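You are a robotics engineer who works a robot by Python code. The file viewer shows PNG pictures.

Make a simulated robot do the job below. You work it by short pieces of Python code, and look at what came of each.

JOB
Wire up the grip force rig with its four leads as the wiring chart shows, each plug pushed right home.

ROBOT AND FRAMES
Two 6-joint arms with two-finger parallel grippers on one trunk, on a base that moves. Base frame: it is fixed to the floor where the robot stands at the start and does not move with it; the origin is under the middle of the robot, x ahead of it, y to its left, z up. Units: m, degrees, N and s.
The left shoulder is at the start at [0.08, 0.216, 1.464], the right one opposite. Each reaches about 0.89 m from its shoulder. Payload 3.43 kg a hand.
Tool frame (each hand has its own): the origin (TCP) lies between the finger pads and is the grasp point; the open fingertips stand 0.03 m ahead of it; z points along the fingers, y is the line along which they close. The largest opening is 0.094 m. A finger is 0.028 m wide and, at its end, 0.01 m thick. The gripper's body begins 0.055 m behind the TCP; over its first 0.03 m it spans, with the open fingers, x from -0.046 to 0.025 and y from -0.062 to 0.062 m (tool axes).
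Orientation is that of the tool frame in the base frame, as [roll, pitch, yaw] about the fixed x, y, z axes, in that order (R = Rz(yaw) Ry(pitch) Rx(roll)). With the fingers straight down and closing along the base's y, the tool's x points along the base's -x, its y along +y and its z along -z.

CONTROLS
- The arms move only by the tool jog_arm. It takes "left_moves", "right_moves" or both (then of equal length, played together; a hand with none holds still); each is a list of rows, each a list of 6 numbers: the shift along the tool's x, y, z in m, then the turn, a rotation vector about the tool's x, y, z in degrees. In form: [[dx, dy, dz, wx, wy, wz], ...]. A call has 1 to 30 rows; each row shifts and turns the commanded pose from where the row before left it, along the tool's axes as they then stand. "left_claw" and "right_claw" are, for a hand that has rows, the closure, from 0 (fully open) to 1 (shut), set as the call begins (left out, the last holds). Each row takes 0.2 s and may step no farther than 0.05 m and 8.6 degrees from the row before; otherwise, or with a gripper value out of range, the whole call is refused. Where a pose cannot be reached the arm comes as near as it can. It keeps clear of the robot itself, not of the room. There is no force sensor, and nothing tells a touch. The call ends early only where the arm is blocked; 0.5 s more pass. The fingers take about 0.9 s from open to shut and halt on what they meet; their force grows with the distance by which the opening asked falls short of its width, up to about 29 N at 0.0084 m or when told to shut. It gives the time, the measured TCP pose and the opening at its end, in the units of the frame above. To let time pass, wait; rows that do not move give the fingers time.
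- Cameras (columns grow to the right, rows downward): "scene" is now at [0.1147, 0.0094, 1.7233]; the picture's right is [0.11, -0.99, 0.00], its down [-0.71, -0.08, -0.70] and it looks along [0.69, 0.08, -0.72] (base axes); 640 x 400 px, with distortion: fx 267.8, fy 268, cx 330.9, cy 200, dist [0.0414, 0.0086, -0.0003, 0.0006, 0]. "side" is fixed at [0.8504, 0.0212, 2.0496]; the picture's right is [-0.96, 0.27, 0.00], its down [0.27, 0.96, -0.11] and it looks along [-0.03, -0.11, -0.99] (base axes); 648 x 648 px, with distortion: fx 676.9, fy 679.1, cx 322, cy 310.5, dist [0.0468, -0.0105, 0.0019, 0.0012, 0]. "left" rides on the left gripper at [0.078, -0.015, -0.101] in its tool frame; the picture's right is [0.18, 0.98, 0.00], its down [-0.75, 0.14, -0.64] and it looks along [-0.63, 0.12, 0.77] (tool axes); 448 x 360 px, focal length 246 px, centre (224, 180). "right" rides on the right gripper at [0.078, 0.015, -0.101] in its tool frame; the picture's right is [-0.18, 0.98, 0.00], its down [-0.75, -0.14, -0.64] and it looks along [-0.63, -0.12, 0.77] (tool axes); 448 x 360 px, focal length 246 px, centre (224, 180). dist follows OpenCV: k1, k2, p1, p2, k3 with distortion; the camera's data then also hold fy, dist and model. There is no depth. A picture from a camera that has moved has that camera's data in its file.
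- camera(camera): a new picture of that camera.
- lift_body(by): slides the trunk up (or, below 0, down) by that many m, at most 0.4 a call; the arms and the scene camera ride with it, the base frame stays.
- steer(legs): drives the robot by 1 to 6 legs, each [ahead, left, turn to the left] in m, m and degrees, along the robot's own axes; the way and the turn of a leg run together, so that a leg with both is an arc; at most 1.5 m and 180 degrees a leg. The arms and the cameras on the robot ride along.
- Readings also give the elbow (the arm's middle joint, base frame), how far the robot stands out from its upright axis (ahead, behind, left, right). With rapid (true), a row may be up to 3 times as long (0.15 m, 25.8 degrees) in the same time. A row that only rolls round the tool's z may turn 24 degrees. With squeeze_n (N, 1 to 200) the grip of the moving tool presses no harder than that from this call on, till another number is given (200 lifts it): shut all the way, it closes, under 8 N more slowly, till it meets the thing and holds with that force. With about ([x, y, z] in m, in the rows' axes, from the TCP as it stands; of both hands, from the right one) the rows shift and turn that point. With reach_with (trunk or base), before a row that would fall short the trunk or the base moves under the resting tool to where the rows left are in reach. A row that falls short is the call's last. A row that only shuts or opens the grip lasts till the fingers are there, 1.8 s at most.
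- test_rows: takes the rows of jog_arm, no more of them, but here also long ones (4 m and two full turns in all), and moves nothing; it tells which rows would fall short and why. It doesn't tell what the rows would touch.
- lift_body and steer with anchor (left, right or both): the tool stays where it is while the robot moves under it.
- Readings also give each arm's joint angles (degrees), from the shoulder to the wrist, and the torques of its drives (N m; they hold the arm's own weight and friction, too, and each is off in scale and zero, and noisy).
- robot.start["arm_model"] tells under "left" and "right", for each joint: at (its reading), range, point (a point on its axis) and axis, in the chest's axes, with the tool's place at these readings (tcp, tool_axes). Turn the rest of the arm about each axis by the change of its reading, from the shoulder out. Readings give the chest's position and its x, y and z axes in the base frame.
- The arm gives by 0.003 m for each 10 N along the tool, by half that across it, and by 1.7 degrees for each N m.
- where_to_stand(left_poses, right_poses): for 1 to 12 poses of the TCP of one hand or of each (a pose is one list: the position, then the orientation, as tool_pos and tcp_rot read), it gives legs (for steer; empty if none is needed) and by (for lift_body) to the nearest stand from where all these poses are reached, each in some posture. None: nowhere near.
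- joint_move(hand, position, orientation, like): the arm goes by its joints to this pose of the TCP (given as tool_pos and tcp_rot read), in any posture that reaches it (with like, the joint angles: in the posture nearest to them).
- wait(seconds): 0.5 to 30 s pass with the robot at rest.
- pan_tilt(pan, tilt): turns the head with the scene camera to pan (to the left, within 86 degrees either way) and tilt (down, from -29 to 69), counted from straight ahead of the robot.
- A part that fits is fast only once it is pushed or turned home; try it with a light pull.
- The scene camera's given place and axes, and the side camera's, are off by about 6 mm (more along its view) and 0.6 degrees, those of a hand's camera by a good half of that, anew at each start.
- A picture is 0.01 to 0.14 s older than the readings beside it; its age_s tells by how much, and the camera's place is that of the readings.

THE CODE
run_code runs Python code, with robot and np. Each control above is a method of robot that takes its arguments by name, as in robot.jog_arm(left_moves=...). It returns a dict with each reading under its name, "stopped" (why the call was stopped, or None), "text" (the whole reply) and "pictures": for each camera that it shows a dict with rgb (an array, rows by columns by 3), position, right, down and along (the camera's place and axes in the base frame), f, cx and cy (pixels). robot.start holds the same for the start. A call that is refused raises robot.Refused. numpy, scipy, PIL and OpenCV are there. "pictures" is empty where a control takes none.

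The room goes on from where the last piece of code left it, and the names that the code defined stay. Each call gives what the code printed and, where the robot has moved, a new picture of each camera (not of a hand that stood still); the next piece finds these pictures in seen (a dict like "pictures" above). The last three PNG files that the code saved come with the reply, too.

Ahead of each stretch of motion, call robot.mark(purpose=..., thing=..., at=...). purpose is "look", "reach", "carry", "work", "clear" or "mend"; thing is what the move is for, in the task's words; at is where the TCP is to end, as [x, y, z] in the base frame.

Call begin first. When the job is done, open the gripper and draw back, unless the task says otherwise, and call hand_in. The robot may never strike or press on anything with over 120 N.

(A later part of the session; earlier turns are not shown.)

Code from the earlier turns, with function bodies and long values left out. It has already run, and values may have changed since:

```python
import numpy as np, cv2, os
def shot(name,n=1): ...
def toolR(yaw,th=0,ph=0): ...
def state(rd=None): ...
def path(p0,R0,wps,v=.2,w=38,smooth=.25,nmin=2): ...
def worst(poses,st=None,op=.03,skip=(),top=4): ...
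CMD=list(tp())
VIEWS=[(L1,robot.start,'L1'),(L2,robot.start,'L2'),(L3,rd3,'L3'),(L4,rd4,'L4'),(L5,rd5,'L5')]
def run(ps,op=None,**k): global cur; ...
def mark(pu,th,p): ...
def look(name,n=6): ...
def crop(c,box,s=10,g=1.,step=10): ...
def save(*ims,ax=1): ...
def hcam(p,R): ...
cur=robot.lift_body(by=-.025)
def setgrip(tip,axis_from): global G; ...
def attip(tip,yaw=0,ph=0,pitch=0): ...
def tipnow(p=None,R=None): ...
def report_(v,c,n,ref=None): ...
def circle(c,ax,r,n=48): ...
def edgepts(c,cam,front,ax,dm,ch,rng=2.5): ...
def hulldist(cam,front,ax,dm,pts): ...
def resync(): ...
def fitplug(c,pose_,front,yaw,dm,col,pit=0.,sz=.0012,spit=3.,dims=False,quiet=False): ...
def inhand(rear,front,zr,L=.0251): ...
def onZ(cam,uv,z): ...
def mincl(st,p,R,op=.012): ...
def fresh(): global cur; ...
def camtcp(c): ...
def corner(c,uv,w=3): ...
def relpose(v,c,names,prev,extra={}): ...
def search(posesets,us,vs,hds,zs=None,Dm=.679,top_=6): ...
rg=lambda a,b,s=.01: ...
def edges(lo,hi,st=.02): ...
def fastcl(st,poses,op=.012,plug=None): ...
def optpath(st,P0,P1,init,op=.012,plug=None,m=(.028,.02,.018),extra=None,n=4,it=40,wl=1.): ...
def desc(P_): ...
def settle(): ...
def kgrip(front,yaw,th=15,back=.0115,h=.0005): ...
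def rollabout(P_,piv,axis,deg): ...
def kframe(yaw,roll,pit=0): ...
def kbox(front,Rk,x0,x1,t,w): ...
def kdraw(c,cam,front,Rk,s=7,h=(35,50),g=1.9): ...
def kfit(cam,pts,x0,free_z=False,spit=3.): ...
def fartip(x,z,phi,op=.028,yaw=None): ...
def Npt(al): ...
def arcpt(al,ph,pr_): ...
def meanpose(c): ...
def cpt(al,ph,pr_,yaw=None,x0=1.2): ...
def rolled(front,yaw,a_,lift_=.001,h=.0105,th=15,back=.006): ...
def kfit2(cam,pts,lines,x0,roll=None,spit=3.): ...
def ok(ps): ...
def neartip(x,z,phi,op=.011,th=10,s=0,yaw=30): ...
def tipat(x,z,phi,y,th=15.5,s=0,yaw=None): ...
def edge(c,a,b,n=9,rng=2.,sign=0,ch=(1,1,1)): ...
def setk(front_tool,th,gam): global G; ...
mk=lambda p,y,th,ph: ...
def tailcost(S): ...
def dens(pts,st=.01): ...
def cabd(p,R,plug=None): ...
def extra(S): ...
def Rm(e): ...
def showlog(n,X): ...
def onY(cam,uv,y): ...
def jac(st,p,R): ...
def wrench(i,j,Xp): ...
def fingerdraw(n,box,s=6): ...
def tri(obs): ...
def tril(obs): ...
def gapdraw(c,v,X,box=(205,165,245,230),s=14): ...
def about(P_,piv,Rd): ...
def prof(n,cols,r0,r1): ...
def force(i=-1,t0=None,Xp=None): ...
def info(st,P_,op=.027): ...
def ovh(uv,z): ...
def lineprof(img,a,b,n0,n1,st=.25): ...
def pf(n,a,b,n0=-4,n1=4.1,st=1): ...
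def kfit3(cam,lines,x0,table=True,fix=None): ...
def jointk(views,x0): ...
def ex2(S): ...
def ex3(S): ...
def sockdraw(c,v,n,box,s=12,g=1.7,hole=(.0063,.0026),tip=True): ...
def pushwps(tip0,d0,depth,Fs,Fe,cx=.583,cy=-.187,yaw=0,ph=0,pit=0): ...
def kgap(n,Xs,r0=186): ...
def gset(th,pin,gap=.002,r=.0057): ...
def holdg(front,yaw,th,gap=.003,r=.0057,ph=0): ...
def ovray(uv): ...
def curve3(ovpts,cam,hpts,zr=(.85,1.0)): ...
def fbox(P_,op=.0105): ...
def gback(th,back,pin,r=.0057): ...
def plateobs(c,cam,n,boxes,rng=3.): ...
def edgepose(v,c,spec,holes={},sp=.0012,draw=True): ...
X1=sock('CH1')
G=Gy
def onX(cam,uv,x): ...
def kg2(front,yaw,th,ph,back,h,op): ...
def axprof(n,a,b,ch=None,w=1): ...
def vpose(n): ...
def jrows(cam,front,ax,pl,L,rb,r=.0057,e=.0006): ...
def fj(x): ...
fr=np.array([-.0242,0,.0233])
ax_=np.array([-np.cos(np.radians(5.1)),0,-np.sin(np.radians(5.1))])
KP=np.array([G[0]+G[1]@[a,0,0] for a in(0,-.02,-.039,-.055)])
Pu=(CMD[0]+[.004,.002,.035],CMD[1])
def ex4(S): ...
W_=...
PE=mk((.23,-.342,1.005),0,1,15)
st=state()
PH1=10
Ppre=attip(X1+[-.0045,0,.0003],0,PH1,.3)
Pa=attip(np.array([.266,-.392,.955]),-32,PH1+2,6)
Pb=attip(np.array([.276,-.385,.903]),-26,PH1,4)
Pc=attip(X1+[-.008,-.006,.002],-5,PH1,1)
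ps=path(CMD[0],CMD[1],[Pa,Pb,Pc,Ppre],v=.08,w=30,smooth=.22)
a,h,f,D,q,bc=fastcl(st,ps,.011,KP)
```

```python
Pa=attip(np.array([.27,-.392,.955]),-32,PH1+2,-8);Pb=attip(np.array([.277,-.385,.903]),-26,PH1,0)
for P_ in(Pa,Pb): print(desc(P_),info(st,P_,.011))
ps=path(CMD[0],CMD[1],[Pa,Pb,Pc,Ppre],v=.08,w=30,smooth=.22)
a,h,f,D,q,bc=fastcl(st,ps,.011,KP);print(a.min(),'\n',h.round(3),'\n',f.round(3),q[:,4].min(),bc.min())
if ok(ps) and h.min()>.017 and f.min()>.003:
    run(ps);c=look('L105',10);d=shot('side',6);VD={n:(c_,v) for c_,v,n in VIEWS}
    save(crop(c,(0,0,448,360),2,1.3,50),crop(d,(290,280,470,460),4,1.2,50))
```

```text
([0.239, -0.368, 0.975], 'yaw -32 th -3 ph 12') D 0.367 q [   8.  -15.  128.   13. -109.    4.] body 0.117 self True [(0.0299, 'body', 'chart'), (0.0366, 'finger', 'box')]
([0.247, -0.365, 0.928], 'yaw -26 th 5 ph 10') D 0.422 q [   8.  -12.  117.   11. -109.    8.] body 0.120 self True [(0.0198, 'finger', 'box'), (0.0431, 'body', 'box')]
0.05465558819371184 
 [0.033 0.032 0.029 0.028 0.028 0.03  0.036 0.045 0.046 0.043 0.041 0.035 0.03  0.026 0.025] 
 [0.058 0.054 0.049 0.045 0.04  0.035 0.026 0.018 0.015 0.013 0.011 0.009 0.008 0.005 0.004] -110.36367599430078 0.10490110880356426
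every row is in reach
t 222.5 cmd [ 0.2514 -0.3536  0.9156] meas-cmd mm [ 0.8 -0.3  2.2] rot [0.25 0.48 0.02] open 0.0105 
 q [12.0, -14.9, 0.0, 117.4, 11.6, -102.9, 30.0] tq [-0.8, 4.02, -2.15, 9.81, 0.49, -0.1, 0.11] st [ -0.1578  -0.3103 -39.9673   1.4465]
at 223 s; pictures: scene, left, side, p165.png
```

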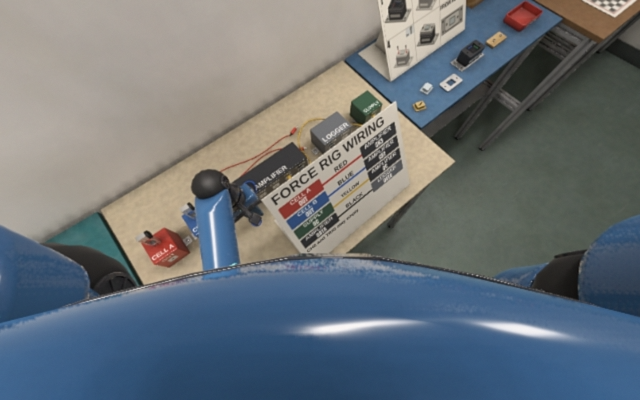

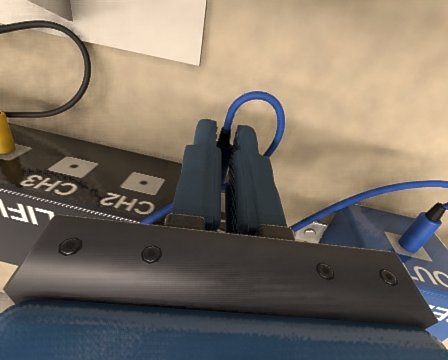

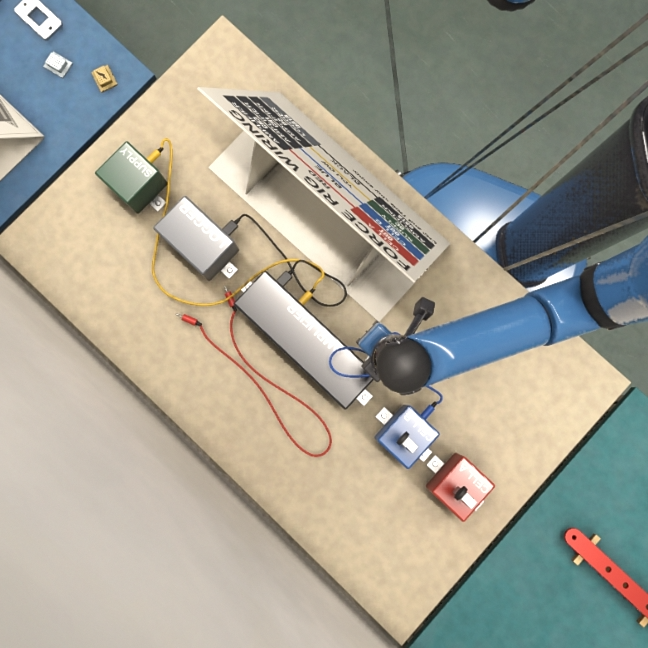

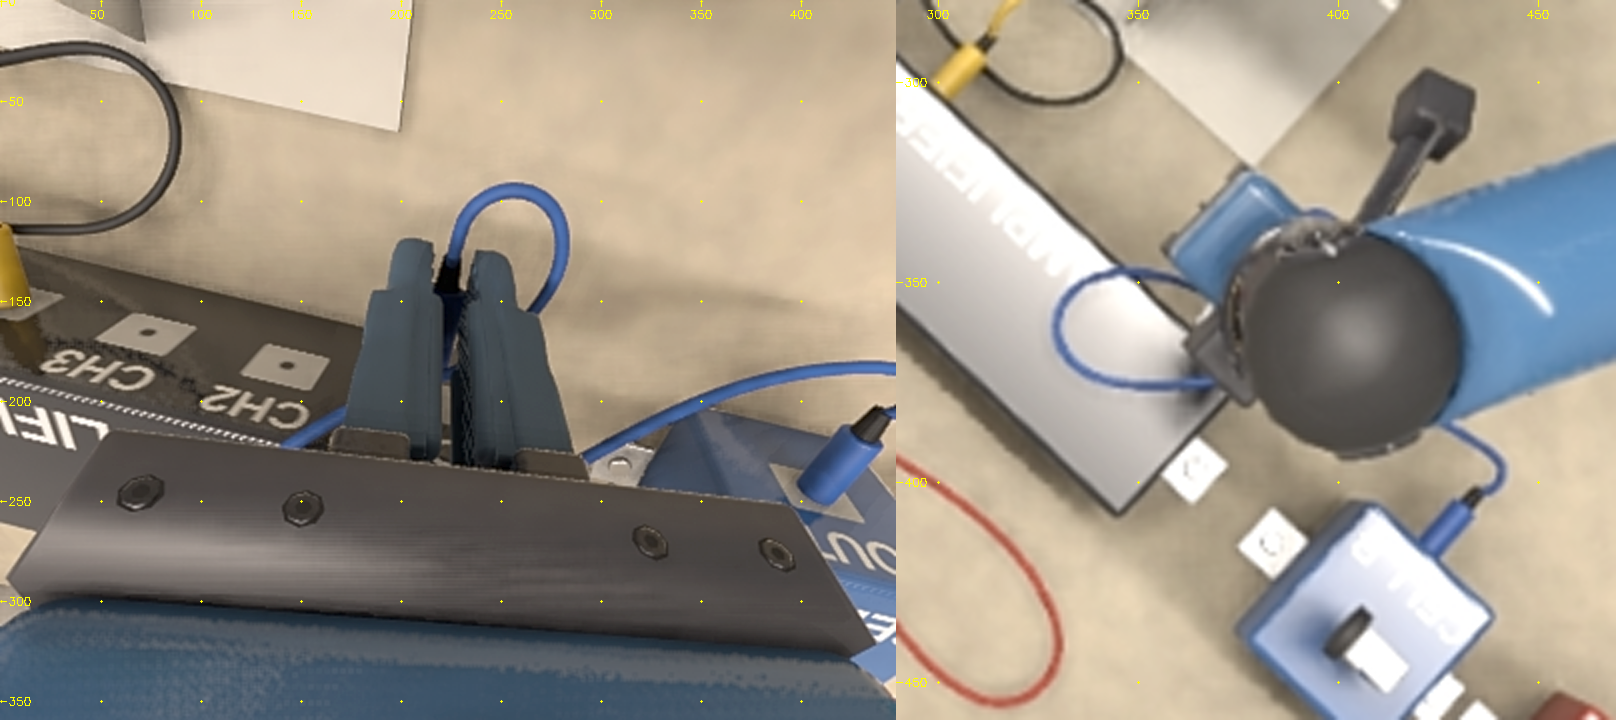

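```python
c=look('L105b',16);s_=shot('scene',10)
save(crop(c,(200,120,250,235),8,2.3,5),crop(c,(120,80,300,240),5,2,20))
save(crop(s_,(215,170,285,240),12,1.8,10),crop(VD['L104'][0],(200,120,250,235),7,2.3,5))
relpose('L105',c,['CH3','CH2'],'prev',{});report_('L105',c,'CH1')
```

```text
L105 CH3 [24, 24, 24, 24]; L105 CH2 [24, 24, 24, 24]; 
L105 d mm [-0.22 -1.09  0.06] deg [ 0.05 -0.13 -0.14] rms px 0.11
tip-socket mm [-3.83 -1.04  2.43]  cmd tip-socket [-4.5  0.   0.3]
at 223 s; pictures: p166.png, p167.png
```

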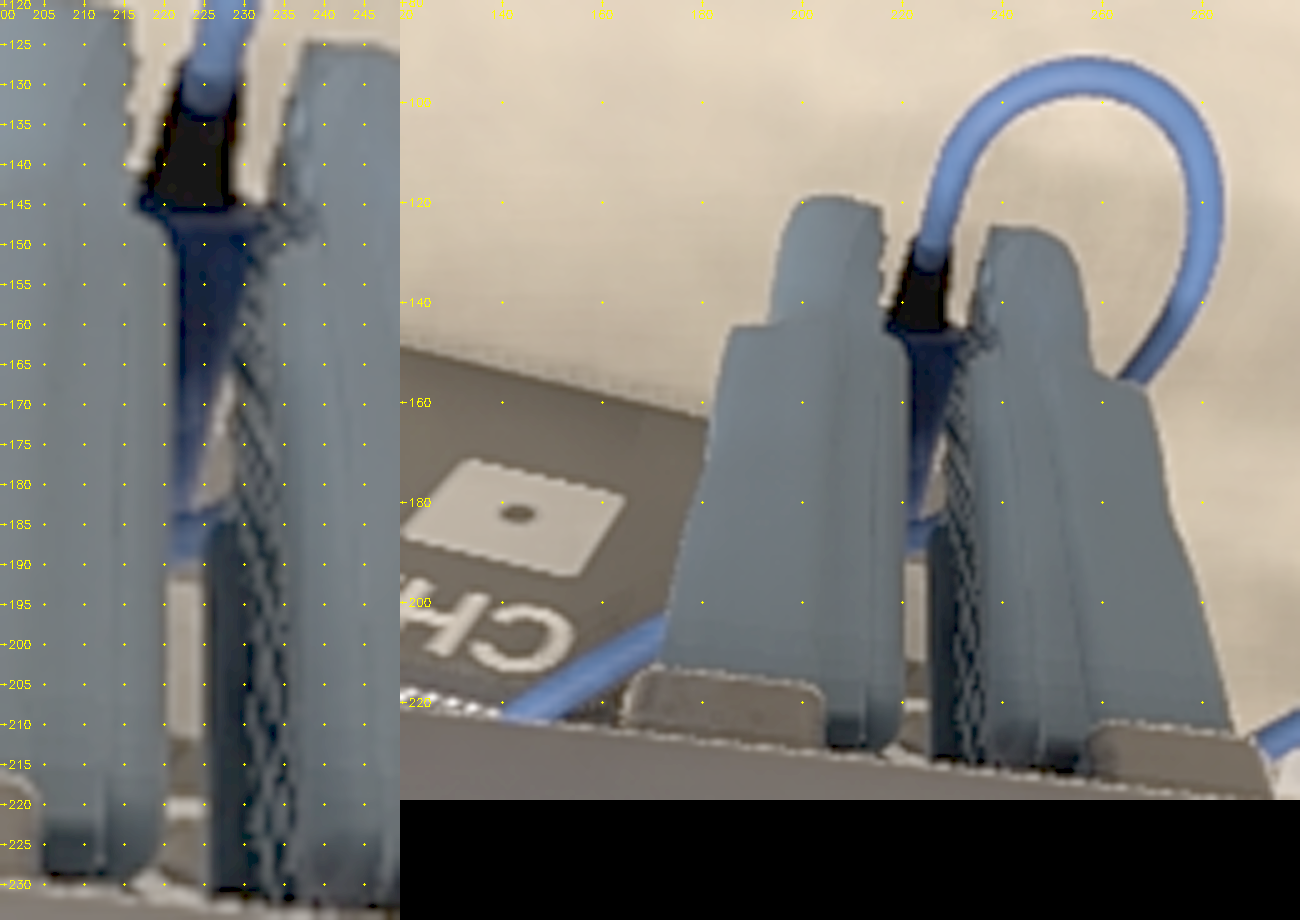

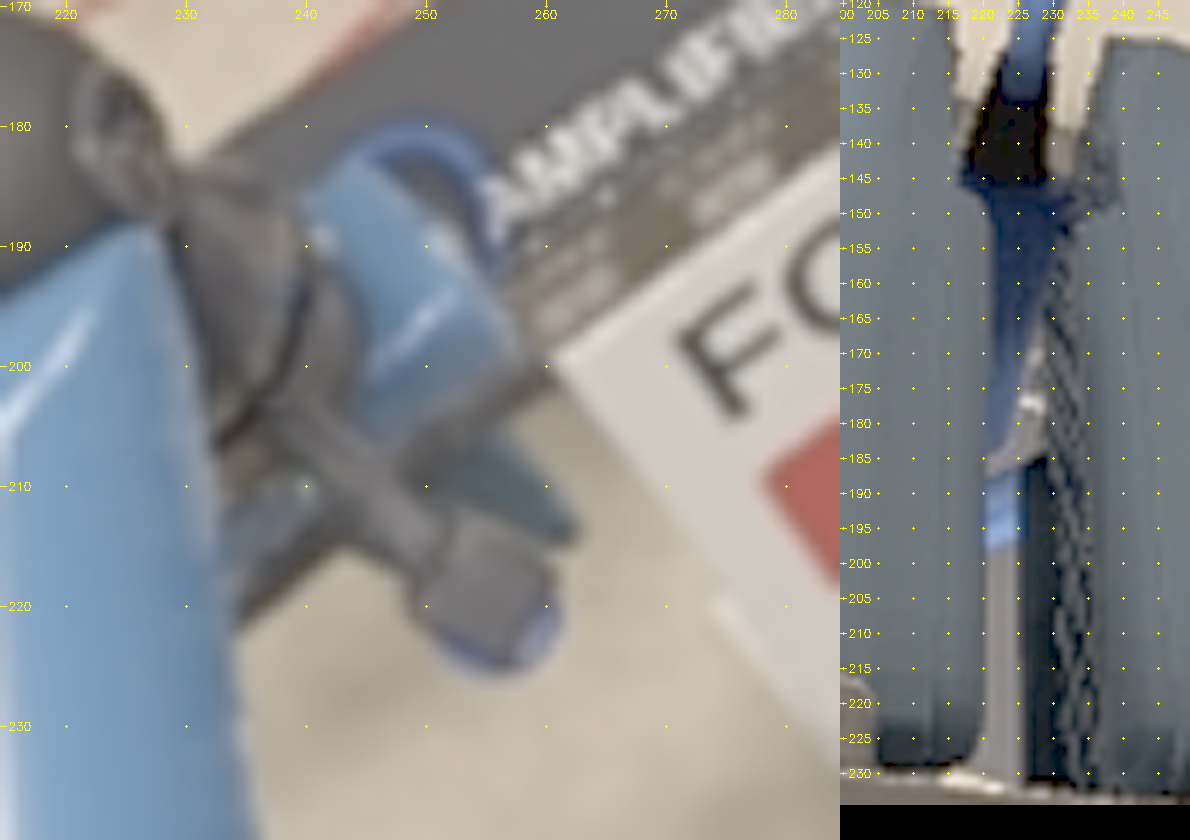

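```python
b1t=np.array([.245,-.225,.89]);st=state();rng_=np.random.default_rng(0)
for z in(1.446,1.505):
    s_=(*st[:3],z);out=[]
    for i in range(2500):
        P_=mk((rng_.uniform(.24,.29),rng_.uniform(-.58,-.42),rng_.uniform(1.04,1.2)),rng_.uniform(-35,0),rng_.uniform(-25,10),rng_.uniform(0,40))
        t_=P_[0]+P_[1]@KP[-1];dd=np.linalg.norm(t_-b1t)
        if t_[0]>.255 or not .36<dd<.39: continue
        a,h,f,D,q,bc=fastcl(s_,[P_],.011,KP)
        if q[0,4]<-111 or q[0,2]>138 or bc[0]<.095: continue
        out.append((round(min(a[0],h[0]),3),round(dd,3),desc(P_),q[0].round(0)))
    out.sort(key=lambda x:-x[0]);print(z,len(out))
    for o in out[:5]: print('  ',o)
print(info((*st[:3],1.505),Ppre,.011))
```

```text
1.446 52
   (np.float64(0.056), np.float64(0.366), ([0.256, -0.508, 1.132], 'yaw -33 th -16 ph 37'), array([   2.,    1.,  135.,   36., -109.,   31.]))
   (np.float64(0.054), np.float64(0.365), ([0.268, -0.512, 1.113], 'yaw -1 th -6 ph 39'), array([  -2.,   -3.,  135.,   25., -100.,   54.]))
   (np.float64(0.05), np.float64(0.363), ([0.241, -0.514, 1.11], 'yaw -15 th -3 ph 40'), array([  -0.,   -1.,  133.,   35., -106.,   44.]))
   (np.float64(0.04), np.float64(0.388), ([0.248, -0.548, 1.109], 'yaw -17 th -18 ph 31'), array([ -14.,    0.,  133.,   12., -100.,   47.]))
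   (np.float64(0.037), np.float64(0.389), ([0.252, -0.549, 1.111], 'yaw -10 th -24 ph 29'), array([-20.,  -1., 134.,  -2., -97.,  56.]))
1.505 139
   (np.float64(0.093), np.float64(0.363), ([0.258, -0.478, 1.16], 'yaw -23 th -5 ph 40'), array([   8.,   -1.,  131.,   41., -111.,   32.]))
   (np.float64(0.091), np.float64(0.374), ([0.25, -0.483, 1.172], 'yaw -27 th -15 ph 37'), array([   4.,   -4.,  137.,   34., -106.,   31.]))
   (np.float64(0.09), np.float64(0.378), ([0.268, -0.488, 1.171], 'yaw -26 th -19 ph 38'), array([   4.,   -5.,  137.,   32., -100.,   31.]))
   (np.float64(0.089), np.float64(0.377), ([0.245, -0.499, 1.165], 'yaw -31 th -17 ph 30'), array([  -3.,   -3.,  136.,   26., -107.,   30.]))
   (np.float64(0.084), np.float64(0.386), ([0.266, -0.511, 1.156], 'yaw -10 th -3 ph 34'), array([  -0.,    1.,  130.,   29., -107.,   46.]))
D 0.467 q [ 12. -15. 107.  11. -92.  28.] body 0.113 self True [(0.0244, 'finger', 'box'), (0.0253, 'cam', 'chart')]
at 223 s; pictures: none, as the robot has not moved
```

```python
PT=mk((.255,-.518,1.12),-15,-6,38);print(info(st,PT,.011),np.linalg.norm(PT[0]+PT[1]@KP[-1]-b1t))
Pback=mk((.228,-.345,.935),0,2,12);print(info(st,Pback,.011))
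W_=optpath(st,Pback,PT,[mk((.24,-.37,1.01),-5,0,24),mk((.255,-.44,1.085),-12,-4,34)],op=.011,plug=KP,m=(.025,.025,.02),it=40)
for w in W_: print(desc(w))
ps=path(CMD[0],CMD[1],[Pback]+W_+[PT],v=.15,w=34,smooth=.22)
a,h,f,D,q,bc=fastcl(st,ps,.011,KP);print(a.min(),h.round(3),f.min(),q[:,4].min(),q[:,2].max(),bc.min())
mark('mend','blue lead, to clear it from in front of CH1',PT[0])
if ok(ps) and h.min()>.018 and a.min()>.02:
    run(ps);c=look('L106',6);d=shot('side',6)
    save(crop(c,(0,0,448,360),2,1.3,50),crop(d,(240,220,480,460),3,1.2,50))
```

```text
D 0.341 q [  -1.    1.  133.   32. -107.   45.] body 0.130 self True [(0.0525, 'fore', 'chart'), (0.0548, 'finger', 'chart')] 0.370099786083699
D 0.381 q [  11.  -21.  125.   12. -100.   31.] body 0.107 self True [(0.0258, 'cam', 'chart'), (0.0493, 'finger', 'box')]
cost 0.0878 arm 0.052 hand 0.024 finger 0.026 D 0.381 q6 -109 body 0.101
([0.232, -0.37, 1.016], 'yaw -8 th 1 ph 27')
([0.242, -0.433, 1.075], 'yaw -12 th -2 ph 35')
0.05249934194569465 [0.025 0.025 0.029 0.031 0.027 0.023 0.033 0.032 0.039 0.05  0.059 0.062] 0.010276024977411313 -108.99244067324143 136.77179583792082 0.10138673507170104
every row is in reach
t 225.4 cmd [ 0.255 -0.518  1.12 ] meas-cmd mm [-0.  -3.   3.3] rot [0.08 0.11 0.3 ] open 0.0105 
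 q [-1.0, 1.8, 0.0, 133.3, 31.9, -107.6, 45.8] tq [0.0, 6.66, -2.49, 9.29, 0.82, 0.51, 0.17] st [ -0.1576  -0.3103 -39.9673   1.4465]
at 225 s; pictures: scene, left, side, p168.png
```

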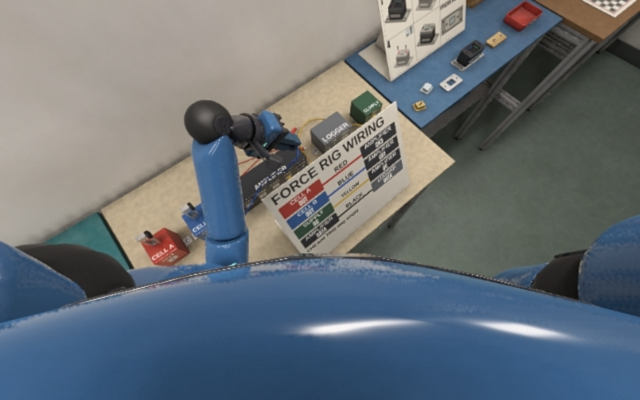

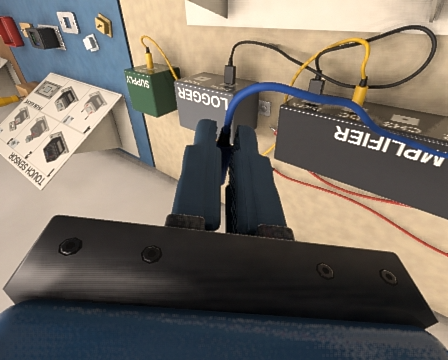

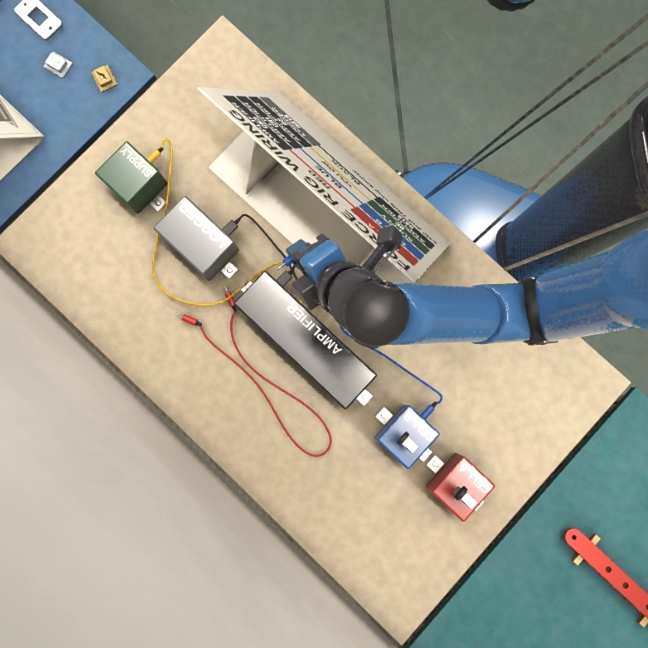

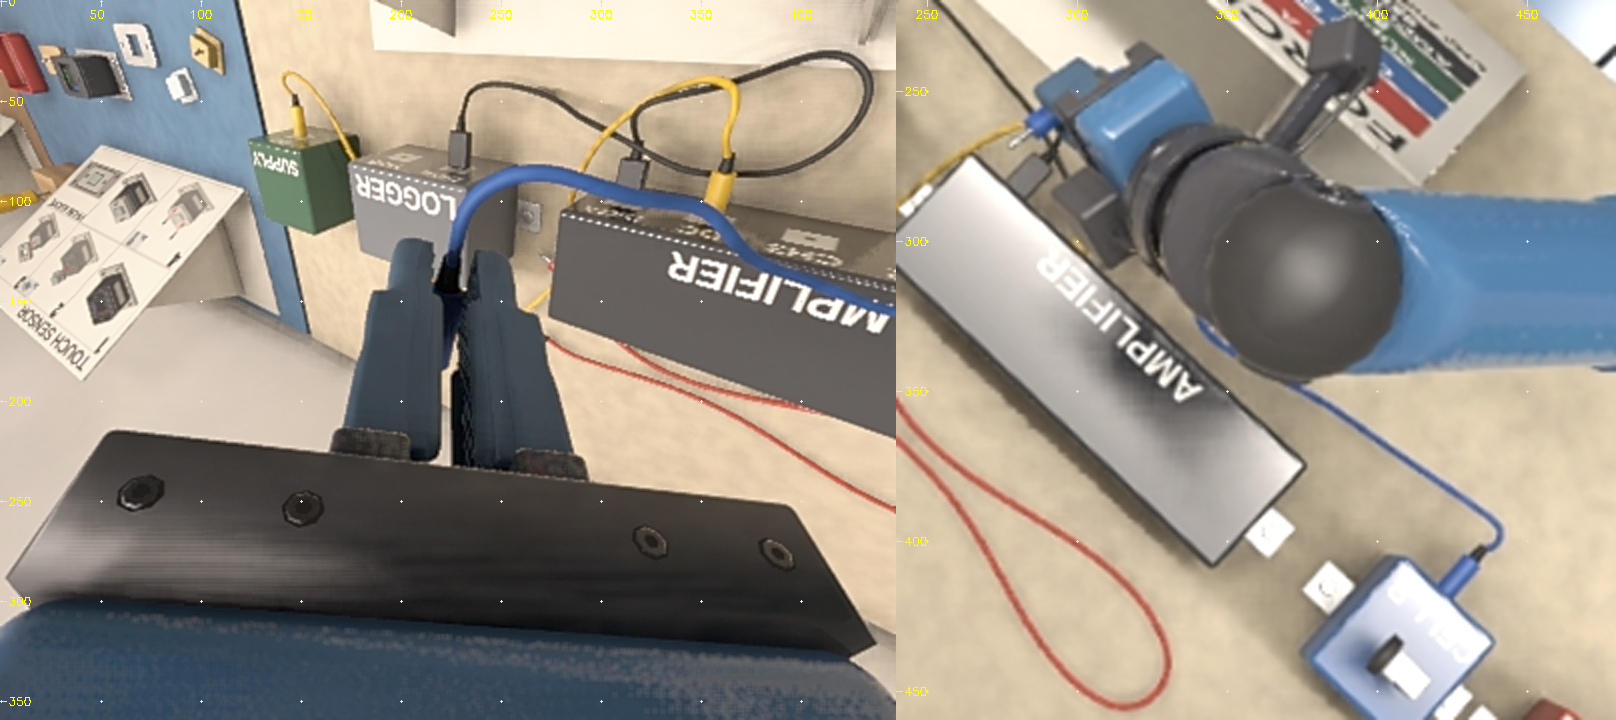

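```python
PE2=mk((.21,-.335,.945),-25,2,10);print(info(st,PE2,.011))
def ex5(S): return sum(40*max(0,(p+R@KP[-1])[0]-.2-max(0,-.4-p[1])*.35)**2 for p,R in S)
W_=optpath(st,(CMD[0],CMD[1]),PE2,[mk((.24,-.44,1.065),-28,-2,35),mk((.22,-.37,1.0),-35,0,24)],op=.011,plug=KP,m=(.025,.024,.02),extra=ex5,it=40)
for w in W_: print(desc(w))
ps=path(CMD[0],CMD[1],W_+[PE2],v=.12,w=30,smooth=.22)
a,h,f,D,q,bc=fastcl(st,ps,.011,KP);print(a.min(),h.round(3),f.min(),q[:,4].min(),q[:,2].max(),bc.min())
mark('carry','blue plug to AMP CH1',Ppre[0])
if ok(ps) and h.min()>.018 and a.min()>.02 and bc.min()>.088:
    run(ps);c=look('L107',6);d=shot('side',6)
    save(crop(c,(0,0,448,360),2,1.3,50),crop(d,(280,240,520,480),3,1.2,50))
```

```text
D 0.371 q [  10.  -21.  127.   11. -107.    8.] body 0.109 self True [(0.0407, 'body', 'chart'), (0.0479, 'wrist', 'chart')]
cost 0.0957 arm 0.052 hand 0.023 finger 0.045 D 0.371 q6 -109 body 0.099
([0.234, -0.434, 1.062], 'yaw -17 th 0 ph 41')
([0.221, -0.374, 0.996], 'yaw -20 th 1 ph 31')
0.05549033032035343 [0.059 0.049 0.037 0.027 0.028 0.027 0.022 0.022 0.029 0.035 0.038 0.04  0.04  0.041] 0.0454058863978586 -109.20744024380284 133.73767409111755 0.10041039320236236
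every row is in reach
t 228.7 cmd [ 0.21  -0.335  0.945] meas-cmd mm [-0.2  0.   3.3] rot [ 0.2  -0.06  0.04] open 0.0105 
 q [10.3, -21.2, 0.0, 127.9, 10.6, -107.6, 7.6] tq [-0.21, 2.66, -2.3, 9.76, 0.55, 0.04, 0.09] st [ -0.1577  -0.3104 -39.9673   1.4465]
at 229 s; pictures: scene, left, side, p169.png
```

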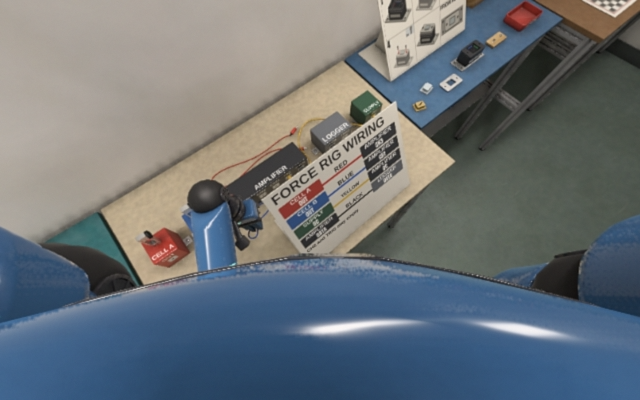

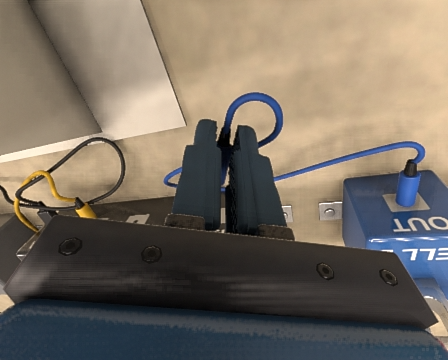

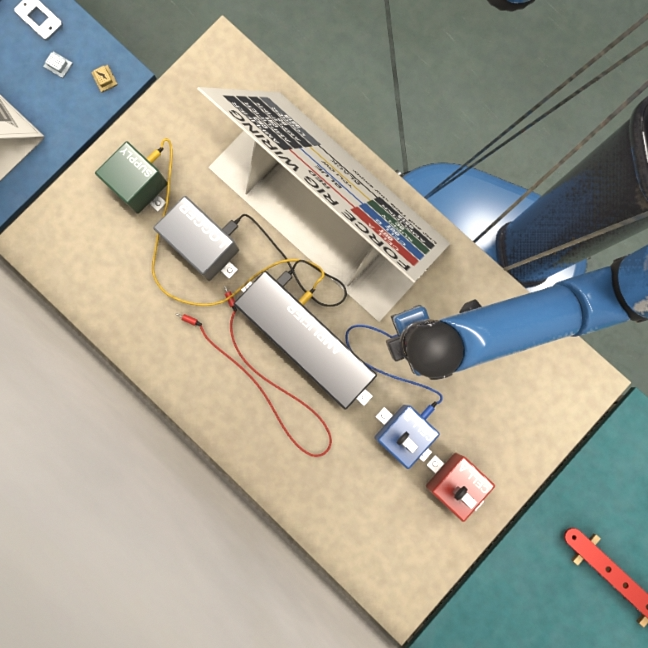

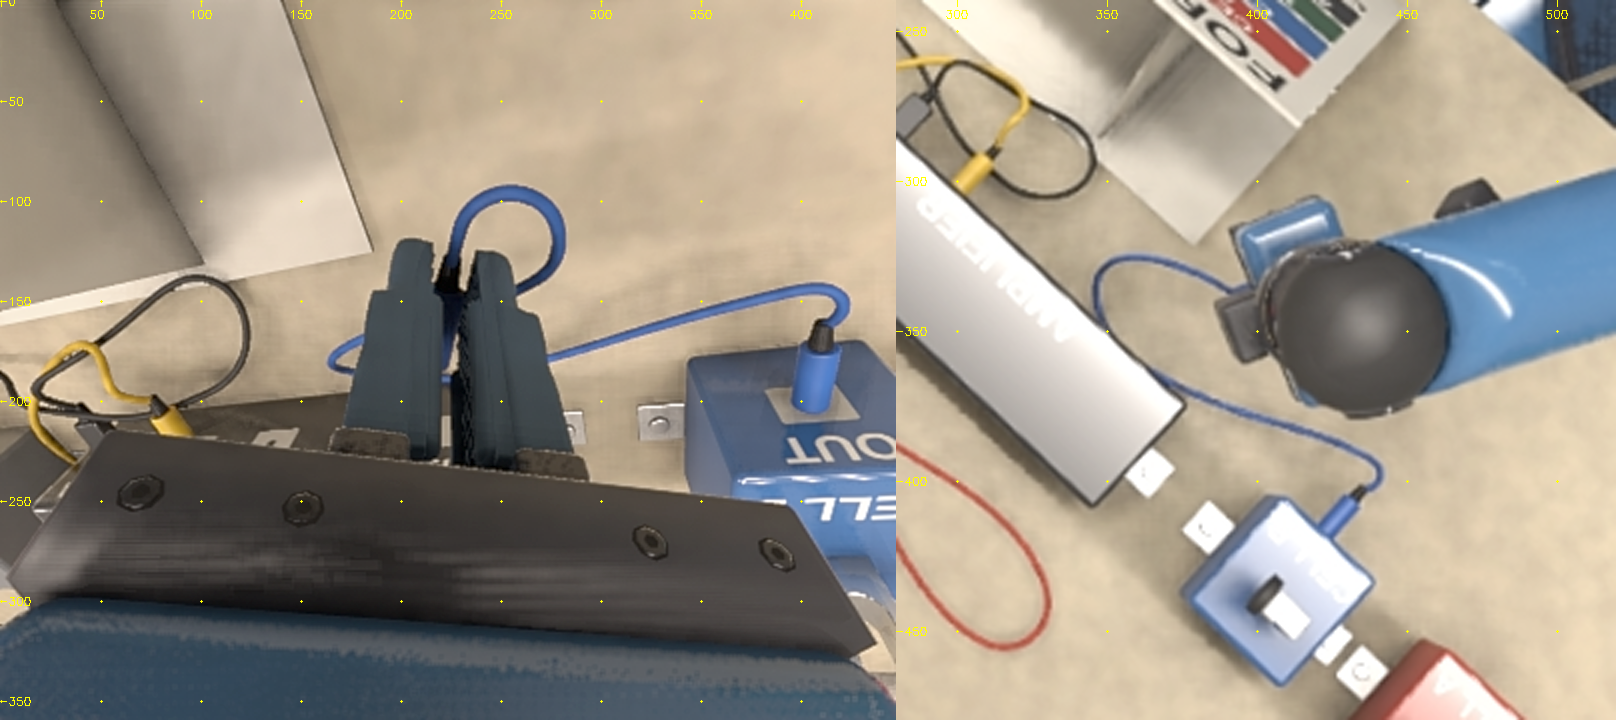

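```python
cam=hcam(*meanpose(c))
_=curve3([(390,336),(380,330),(368,326),(358,325),(350,329)],cam,[(235,150),(200,162),(180,168),(170,172),(164,178)],(.85,.95))
_=curve3([(347,339),(350,350),(360,362),(372,368),(385,373),(400,378),(420,385)],cam,[(164,178),(168,184),(178,187),(200,189),(223,189),(250,184),(275,178),(300,171),(350,157),(400,145)],(.85,.95))
save(crop(c,(150,80,300,220),7,2.0,10))
```

```text
(390, 336) [ 0.227 -0.356  0.9  ] 0.6
(380, 330) [ 0.231 -0.375  0.899] 0.4
(368, 326) [ 0.239 -0.395  0.891] 0.3
(358, 325) [ 0.249 -0.409  0.884] 0.2
(350, 329) [ 0.26  -0.415  0.854] 0.1
(347, 339) [ 0.278 -0.407  0.861] 0.5
(350, 350) [ 0.288 -0.39   0.853] 0.3
(360, 362) [ 0.291 -0.363  0.851] 0.6
(372, 368) [ 0.285 -0.34   0.857] 0.7
(385, 373) [ 0.276 -0.318  0.865] 0.4
(400, 378) [ 0.265 -0.294  0.873] 0.5
(420, 385) [ 0.252 -0.261  0.883] 1.2
at 229 s; pictures: p170.png
```

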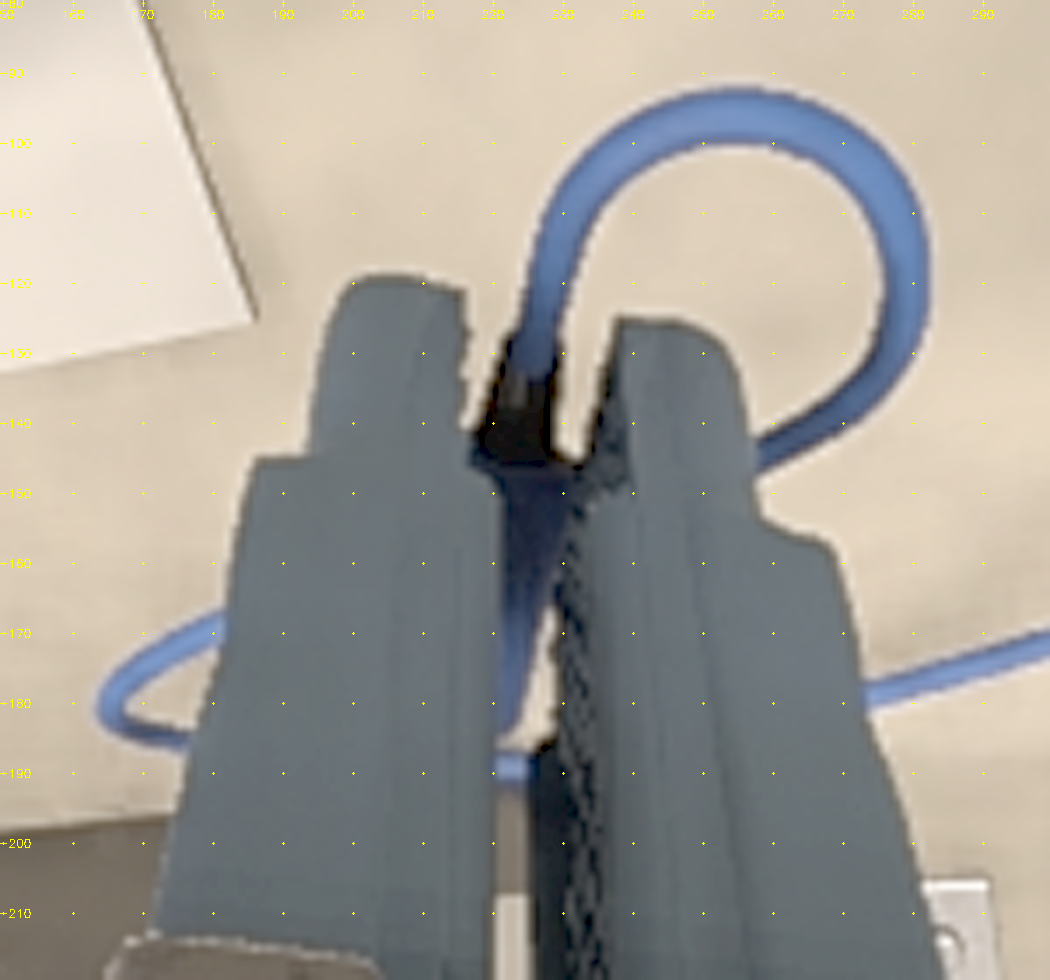

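```python
Ppre=attip(X1+[-.0047,.0009,-.0019],0,PH1,0)
ps=path(CMD[0],CMD[1],[attip(X1+[-.012,0,.012],-4,PH1,0),Ppre],v=.07,w=25,smooth=.22)
a,h,f,D,q,bc=fastcl(st,ps,.011,KP);print(a.min(),h.round(3),f.min(),q[:,4].min(),bc.min())
if ok(ps) and h.min()>.018:
    run(ps);c=look('L108',10);VD={n:(c_,v) for c_,v,n in VIEWS};relpose('L108',c,['CH3','CH2'],'prev',{});report_('L108',c,'CH1')
    save(crop(c,(100,80,320,250),5,1.8,20),crop(c,(200,120,250,235),7,2.3,5))
```

```text
0.06431444103728746 [0.041 0.045 0.046 0.037 0.03  0.027 0.026] 0.00444525252754413 -106.63528023405152 0.10907638690575042
every row is in reach
t 230.6 cmd [ 0.251  -0.3527  0.9132] meas-cmd mm [ 1.2 -0.1  1.9] rot [ 0.04  0.18 -0.22] open 0.0105 
 q [12.2, -15.4, 0.0, 117.4, 11.5, -101.9, 29.5] tq [-0.96, 3.88, -2.31, 9.71, 0.45, 0.04, 0.06] st [ -0.1577  -0.3104 -39.9673   1.4465]
L108 CH3 [24, 24, 24, 24]; L108 CH2 [24, 24, 24, 24]; 
L108 d mm [-0.2  -0.86  0.01] deg [ 0.02 -0.1  -0.09] rms px 0.15
tip-socket mm [-3.68  0.21  0.25]  cmd tip-socket [-4.7  0.9 -1.9]
at 231 s; pictures: scene, left, side, p171.png
```

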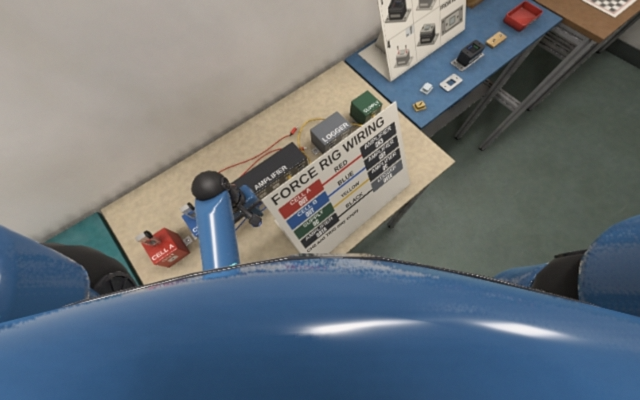

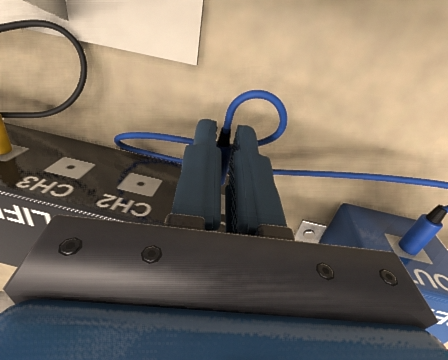

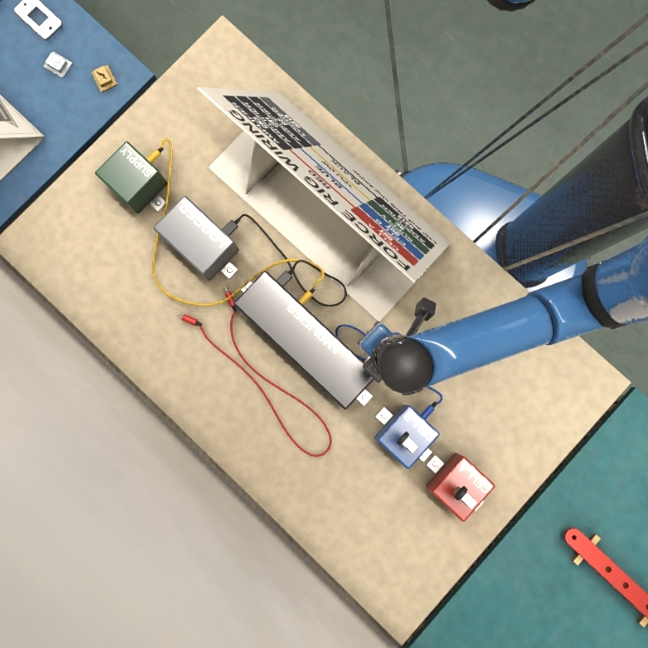

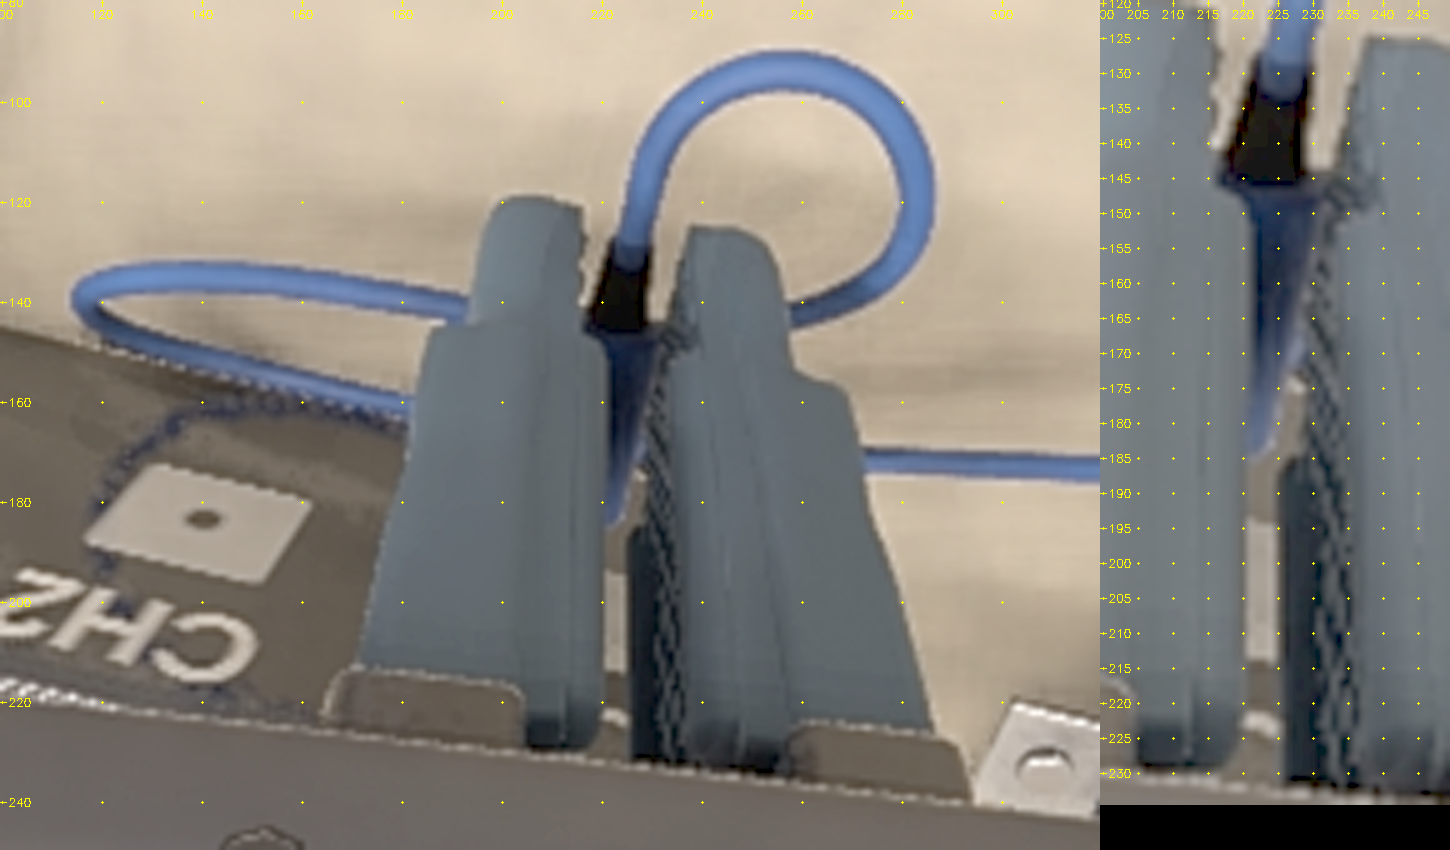

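```python
T0=np.array(cur['left_joint torques']);tip0=tipnow()+[0,-.0002,-.0002]
wps,at=pushwps(tip0,.0037,.0133,7,21,cx=.52,cy=-.11,ph=PH1,pit=-.2)
ps=path(CMD[0],CMD[1],wps,v=.016,w=5,smooth=.12);worst(ps,op=.011)
mark('work','blue plug into AMP CH1',wps[2][0])
if ok(ps):
    run(ps);force(-1,T0,X1+[-.01,0,0])
    c=look('L109',10);VD={n:(c_,v) for c_,v,n in VIEWS};relpose('L109',c,['CH3','CH2'],'prev',{});report_('L109',c,'CH1')
    save(crop(c,(100,80,320,250),5,1.8,20),crop(c,(200,120,250,235),7,2.3,5))
```

```text
n 10 Dmax 0.434 qmin [  12.  -15.  114.   11. -101.   28.] qmax [  14.  -12.  117.   11. -101.   30.]
   [('finger', 'box', -0.0021, 9), ('cam', 'chart', 0.0267, 0), ('finger', 'table', 0.0278, 9), ('body', 'box', 0.033, 9)]
every row is in reach
t 232.8 cmd [ 0.2783 -0.3554  0.9121] meas-cmd mm [-10.3   2.5   2.5] rot [ 0.44  1.71 -0.3 ] open 0.0105 
 q [13.8, -12.2, 0.0, 114.4, 11.2, -102.8, 28.2] tq [2.57, 11.56, -2.34, 13.06, -1.33, 3.28, 0.1] st [ -0.162   -0.3106 -39.9673   1.4467]
force N [16.6  1.4  1.4] res [ 0.5  -0.72  0.1   0.16  0.04  0.05]
L109 CH3 [24, 24, 24, 24]; L109 CH2 [24, 24, 24, 24]; 
L109 d mm [-1.4  -1.06  0.91] deg [-0.07 -0.07 -0.05] rms px 0.12
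tip-socket mm [13.24 -0.13 -0.16]  cmd tip-socket [23.2 -1.6 -2.1]
at 233 s; pictures: scene, left, side, p172.png
```

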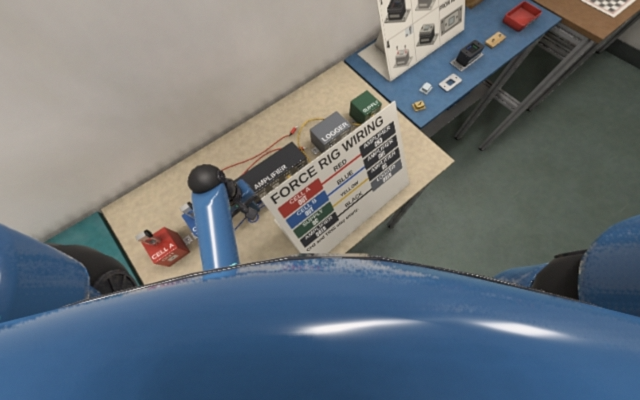

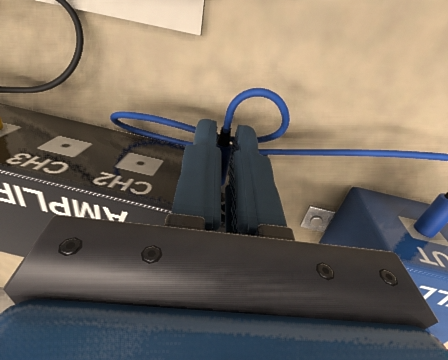

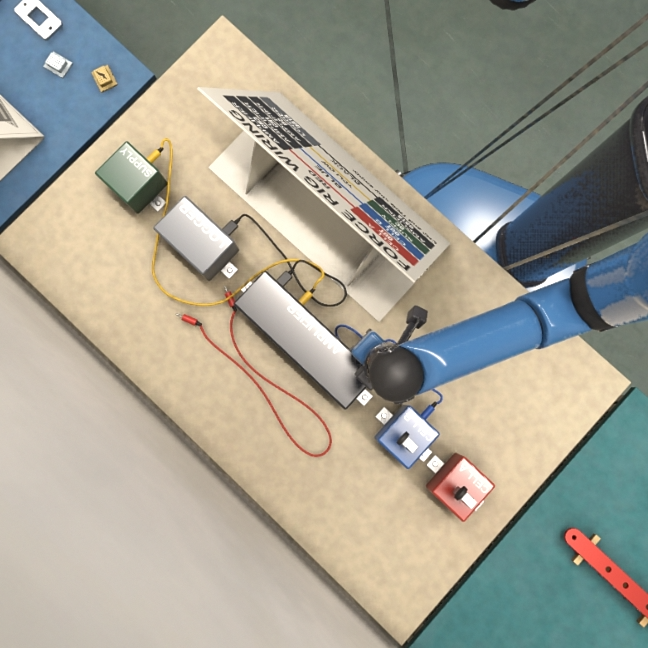

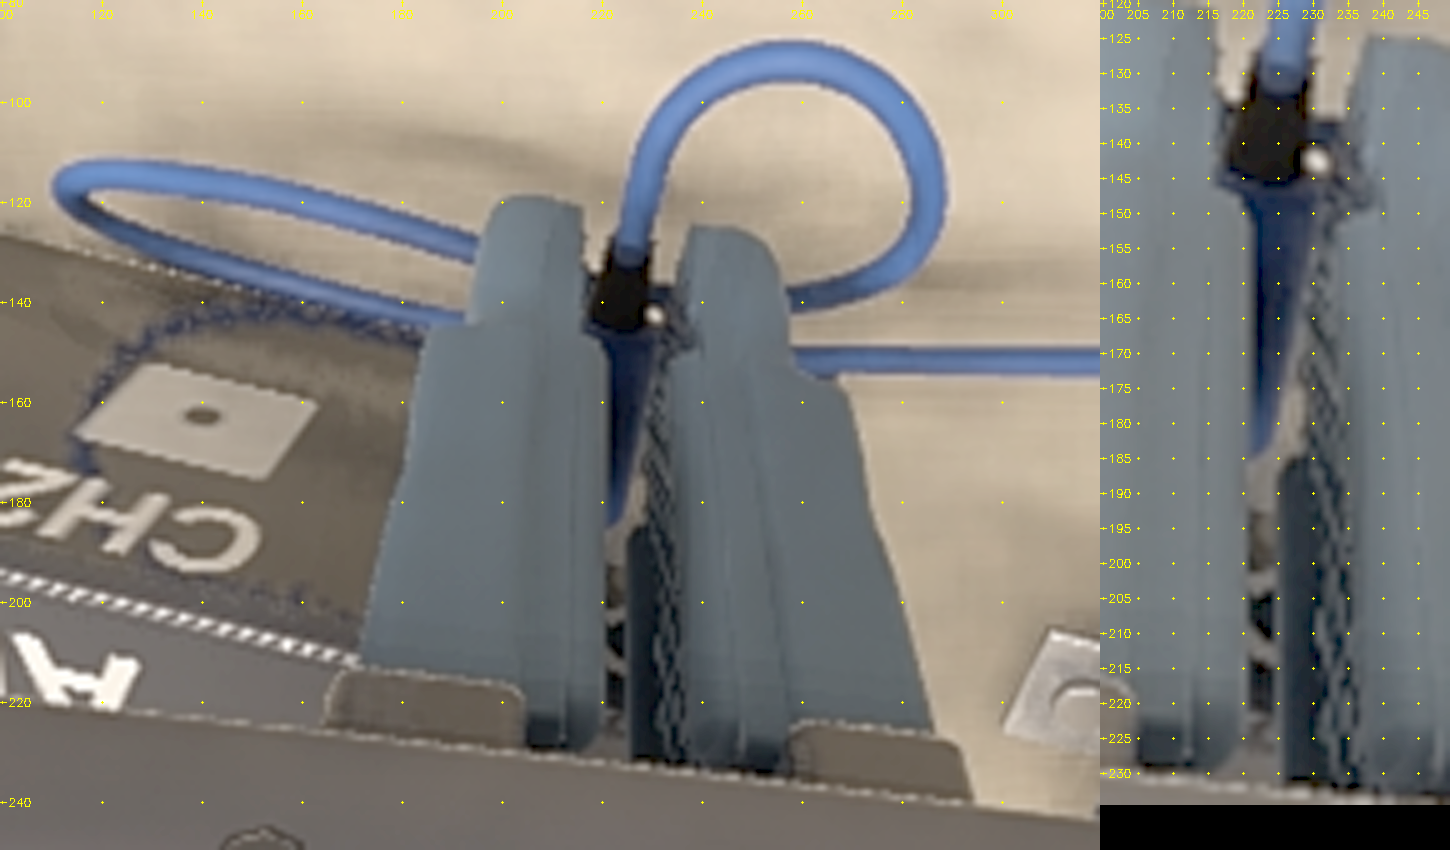

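```python
Pp_=at(.017,26.5);Pl_=attip(tip0+[.0145,.0003,0],0,PH1,0)
ps=path(CMD[0],CMD[1],[Pp_],v=.014,w=5,smooth=.1)+path(*Pp_,[Pl_],v=.03,w=6,smooth=.12)
if ok(ps):
    run(ps);force(-1,T0,X1+[-.01,0,0])
    c=look('L110',10);VD={n:(c_,v) for c_,v,n in VIEWS};relpose('L110',c,['CH3','CH2'],'prev',{});report_('L110',c,'CH1')
    save(crop(VD['L109'][0],(200,120,245,220),7,2.2,5),crop(c,(200,120,245,220),7,2.2,5))
```

```text
every row is in reach
t 234.2 cmd [ 0.2655 -0.3526  0.913 ] meas-cmd mm [ 5.8 -1.9  1.3] rot [ 0.14 -0.12  0.28] open 0.0107 
 q [13.6, -13.1, 0.0, 115.5, 11.2, -102.1, 28.6] tq [-2.63, 2.54, -2.02, 8.99, 1.76, -0.96, 0.03] st [ -0.1544  -0.3114 -39.9673   1.4462]
force N [-6.5 -2.8  1.5] res [ 0.04  0.75 -0.33  0.01 -0.04  0.03]
L110 CH3 [24, 24, 24, 24]; L110 CH2 [24, 24, 24, 24]; 
L110 d mm [ 0.19 -0.44 -0.35] deg [ 0.09 -0.12  0.  ] rms px 0.15
tip-socket mm [15.26 -0.05 -0.38]  cmd tip-socket [ 9.8  1.  -2.1]
at 234 s; pictures: scene, right, side, p173.png
```

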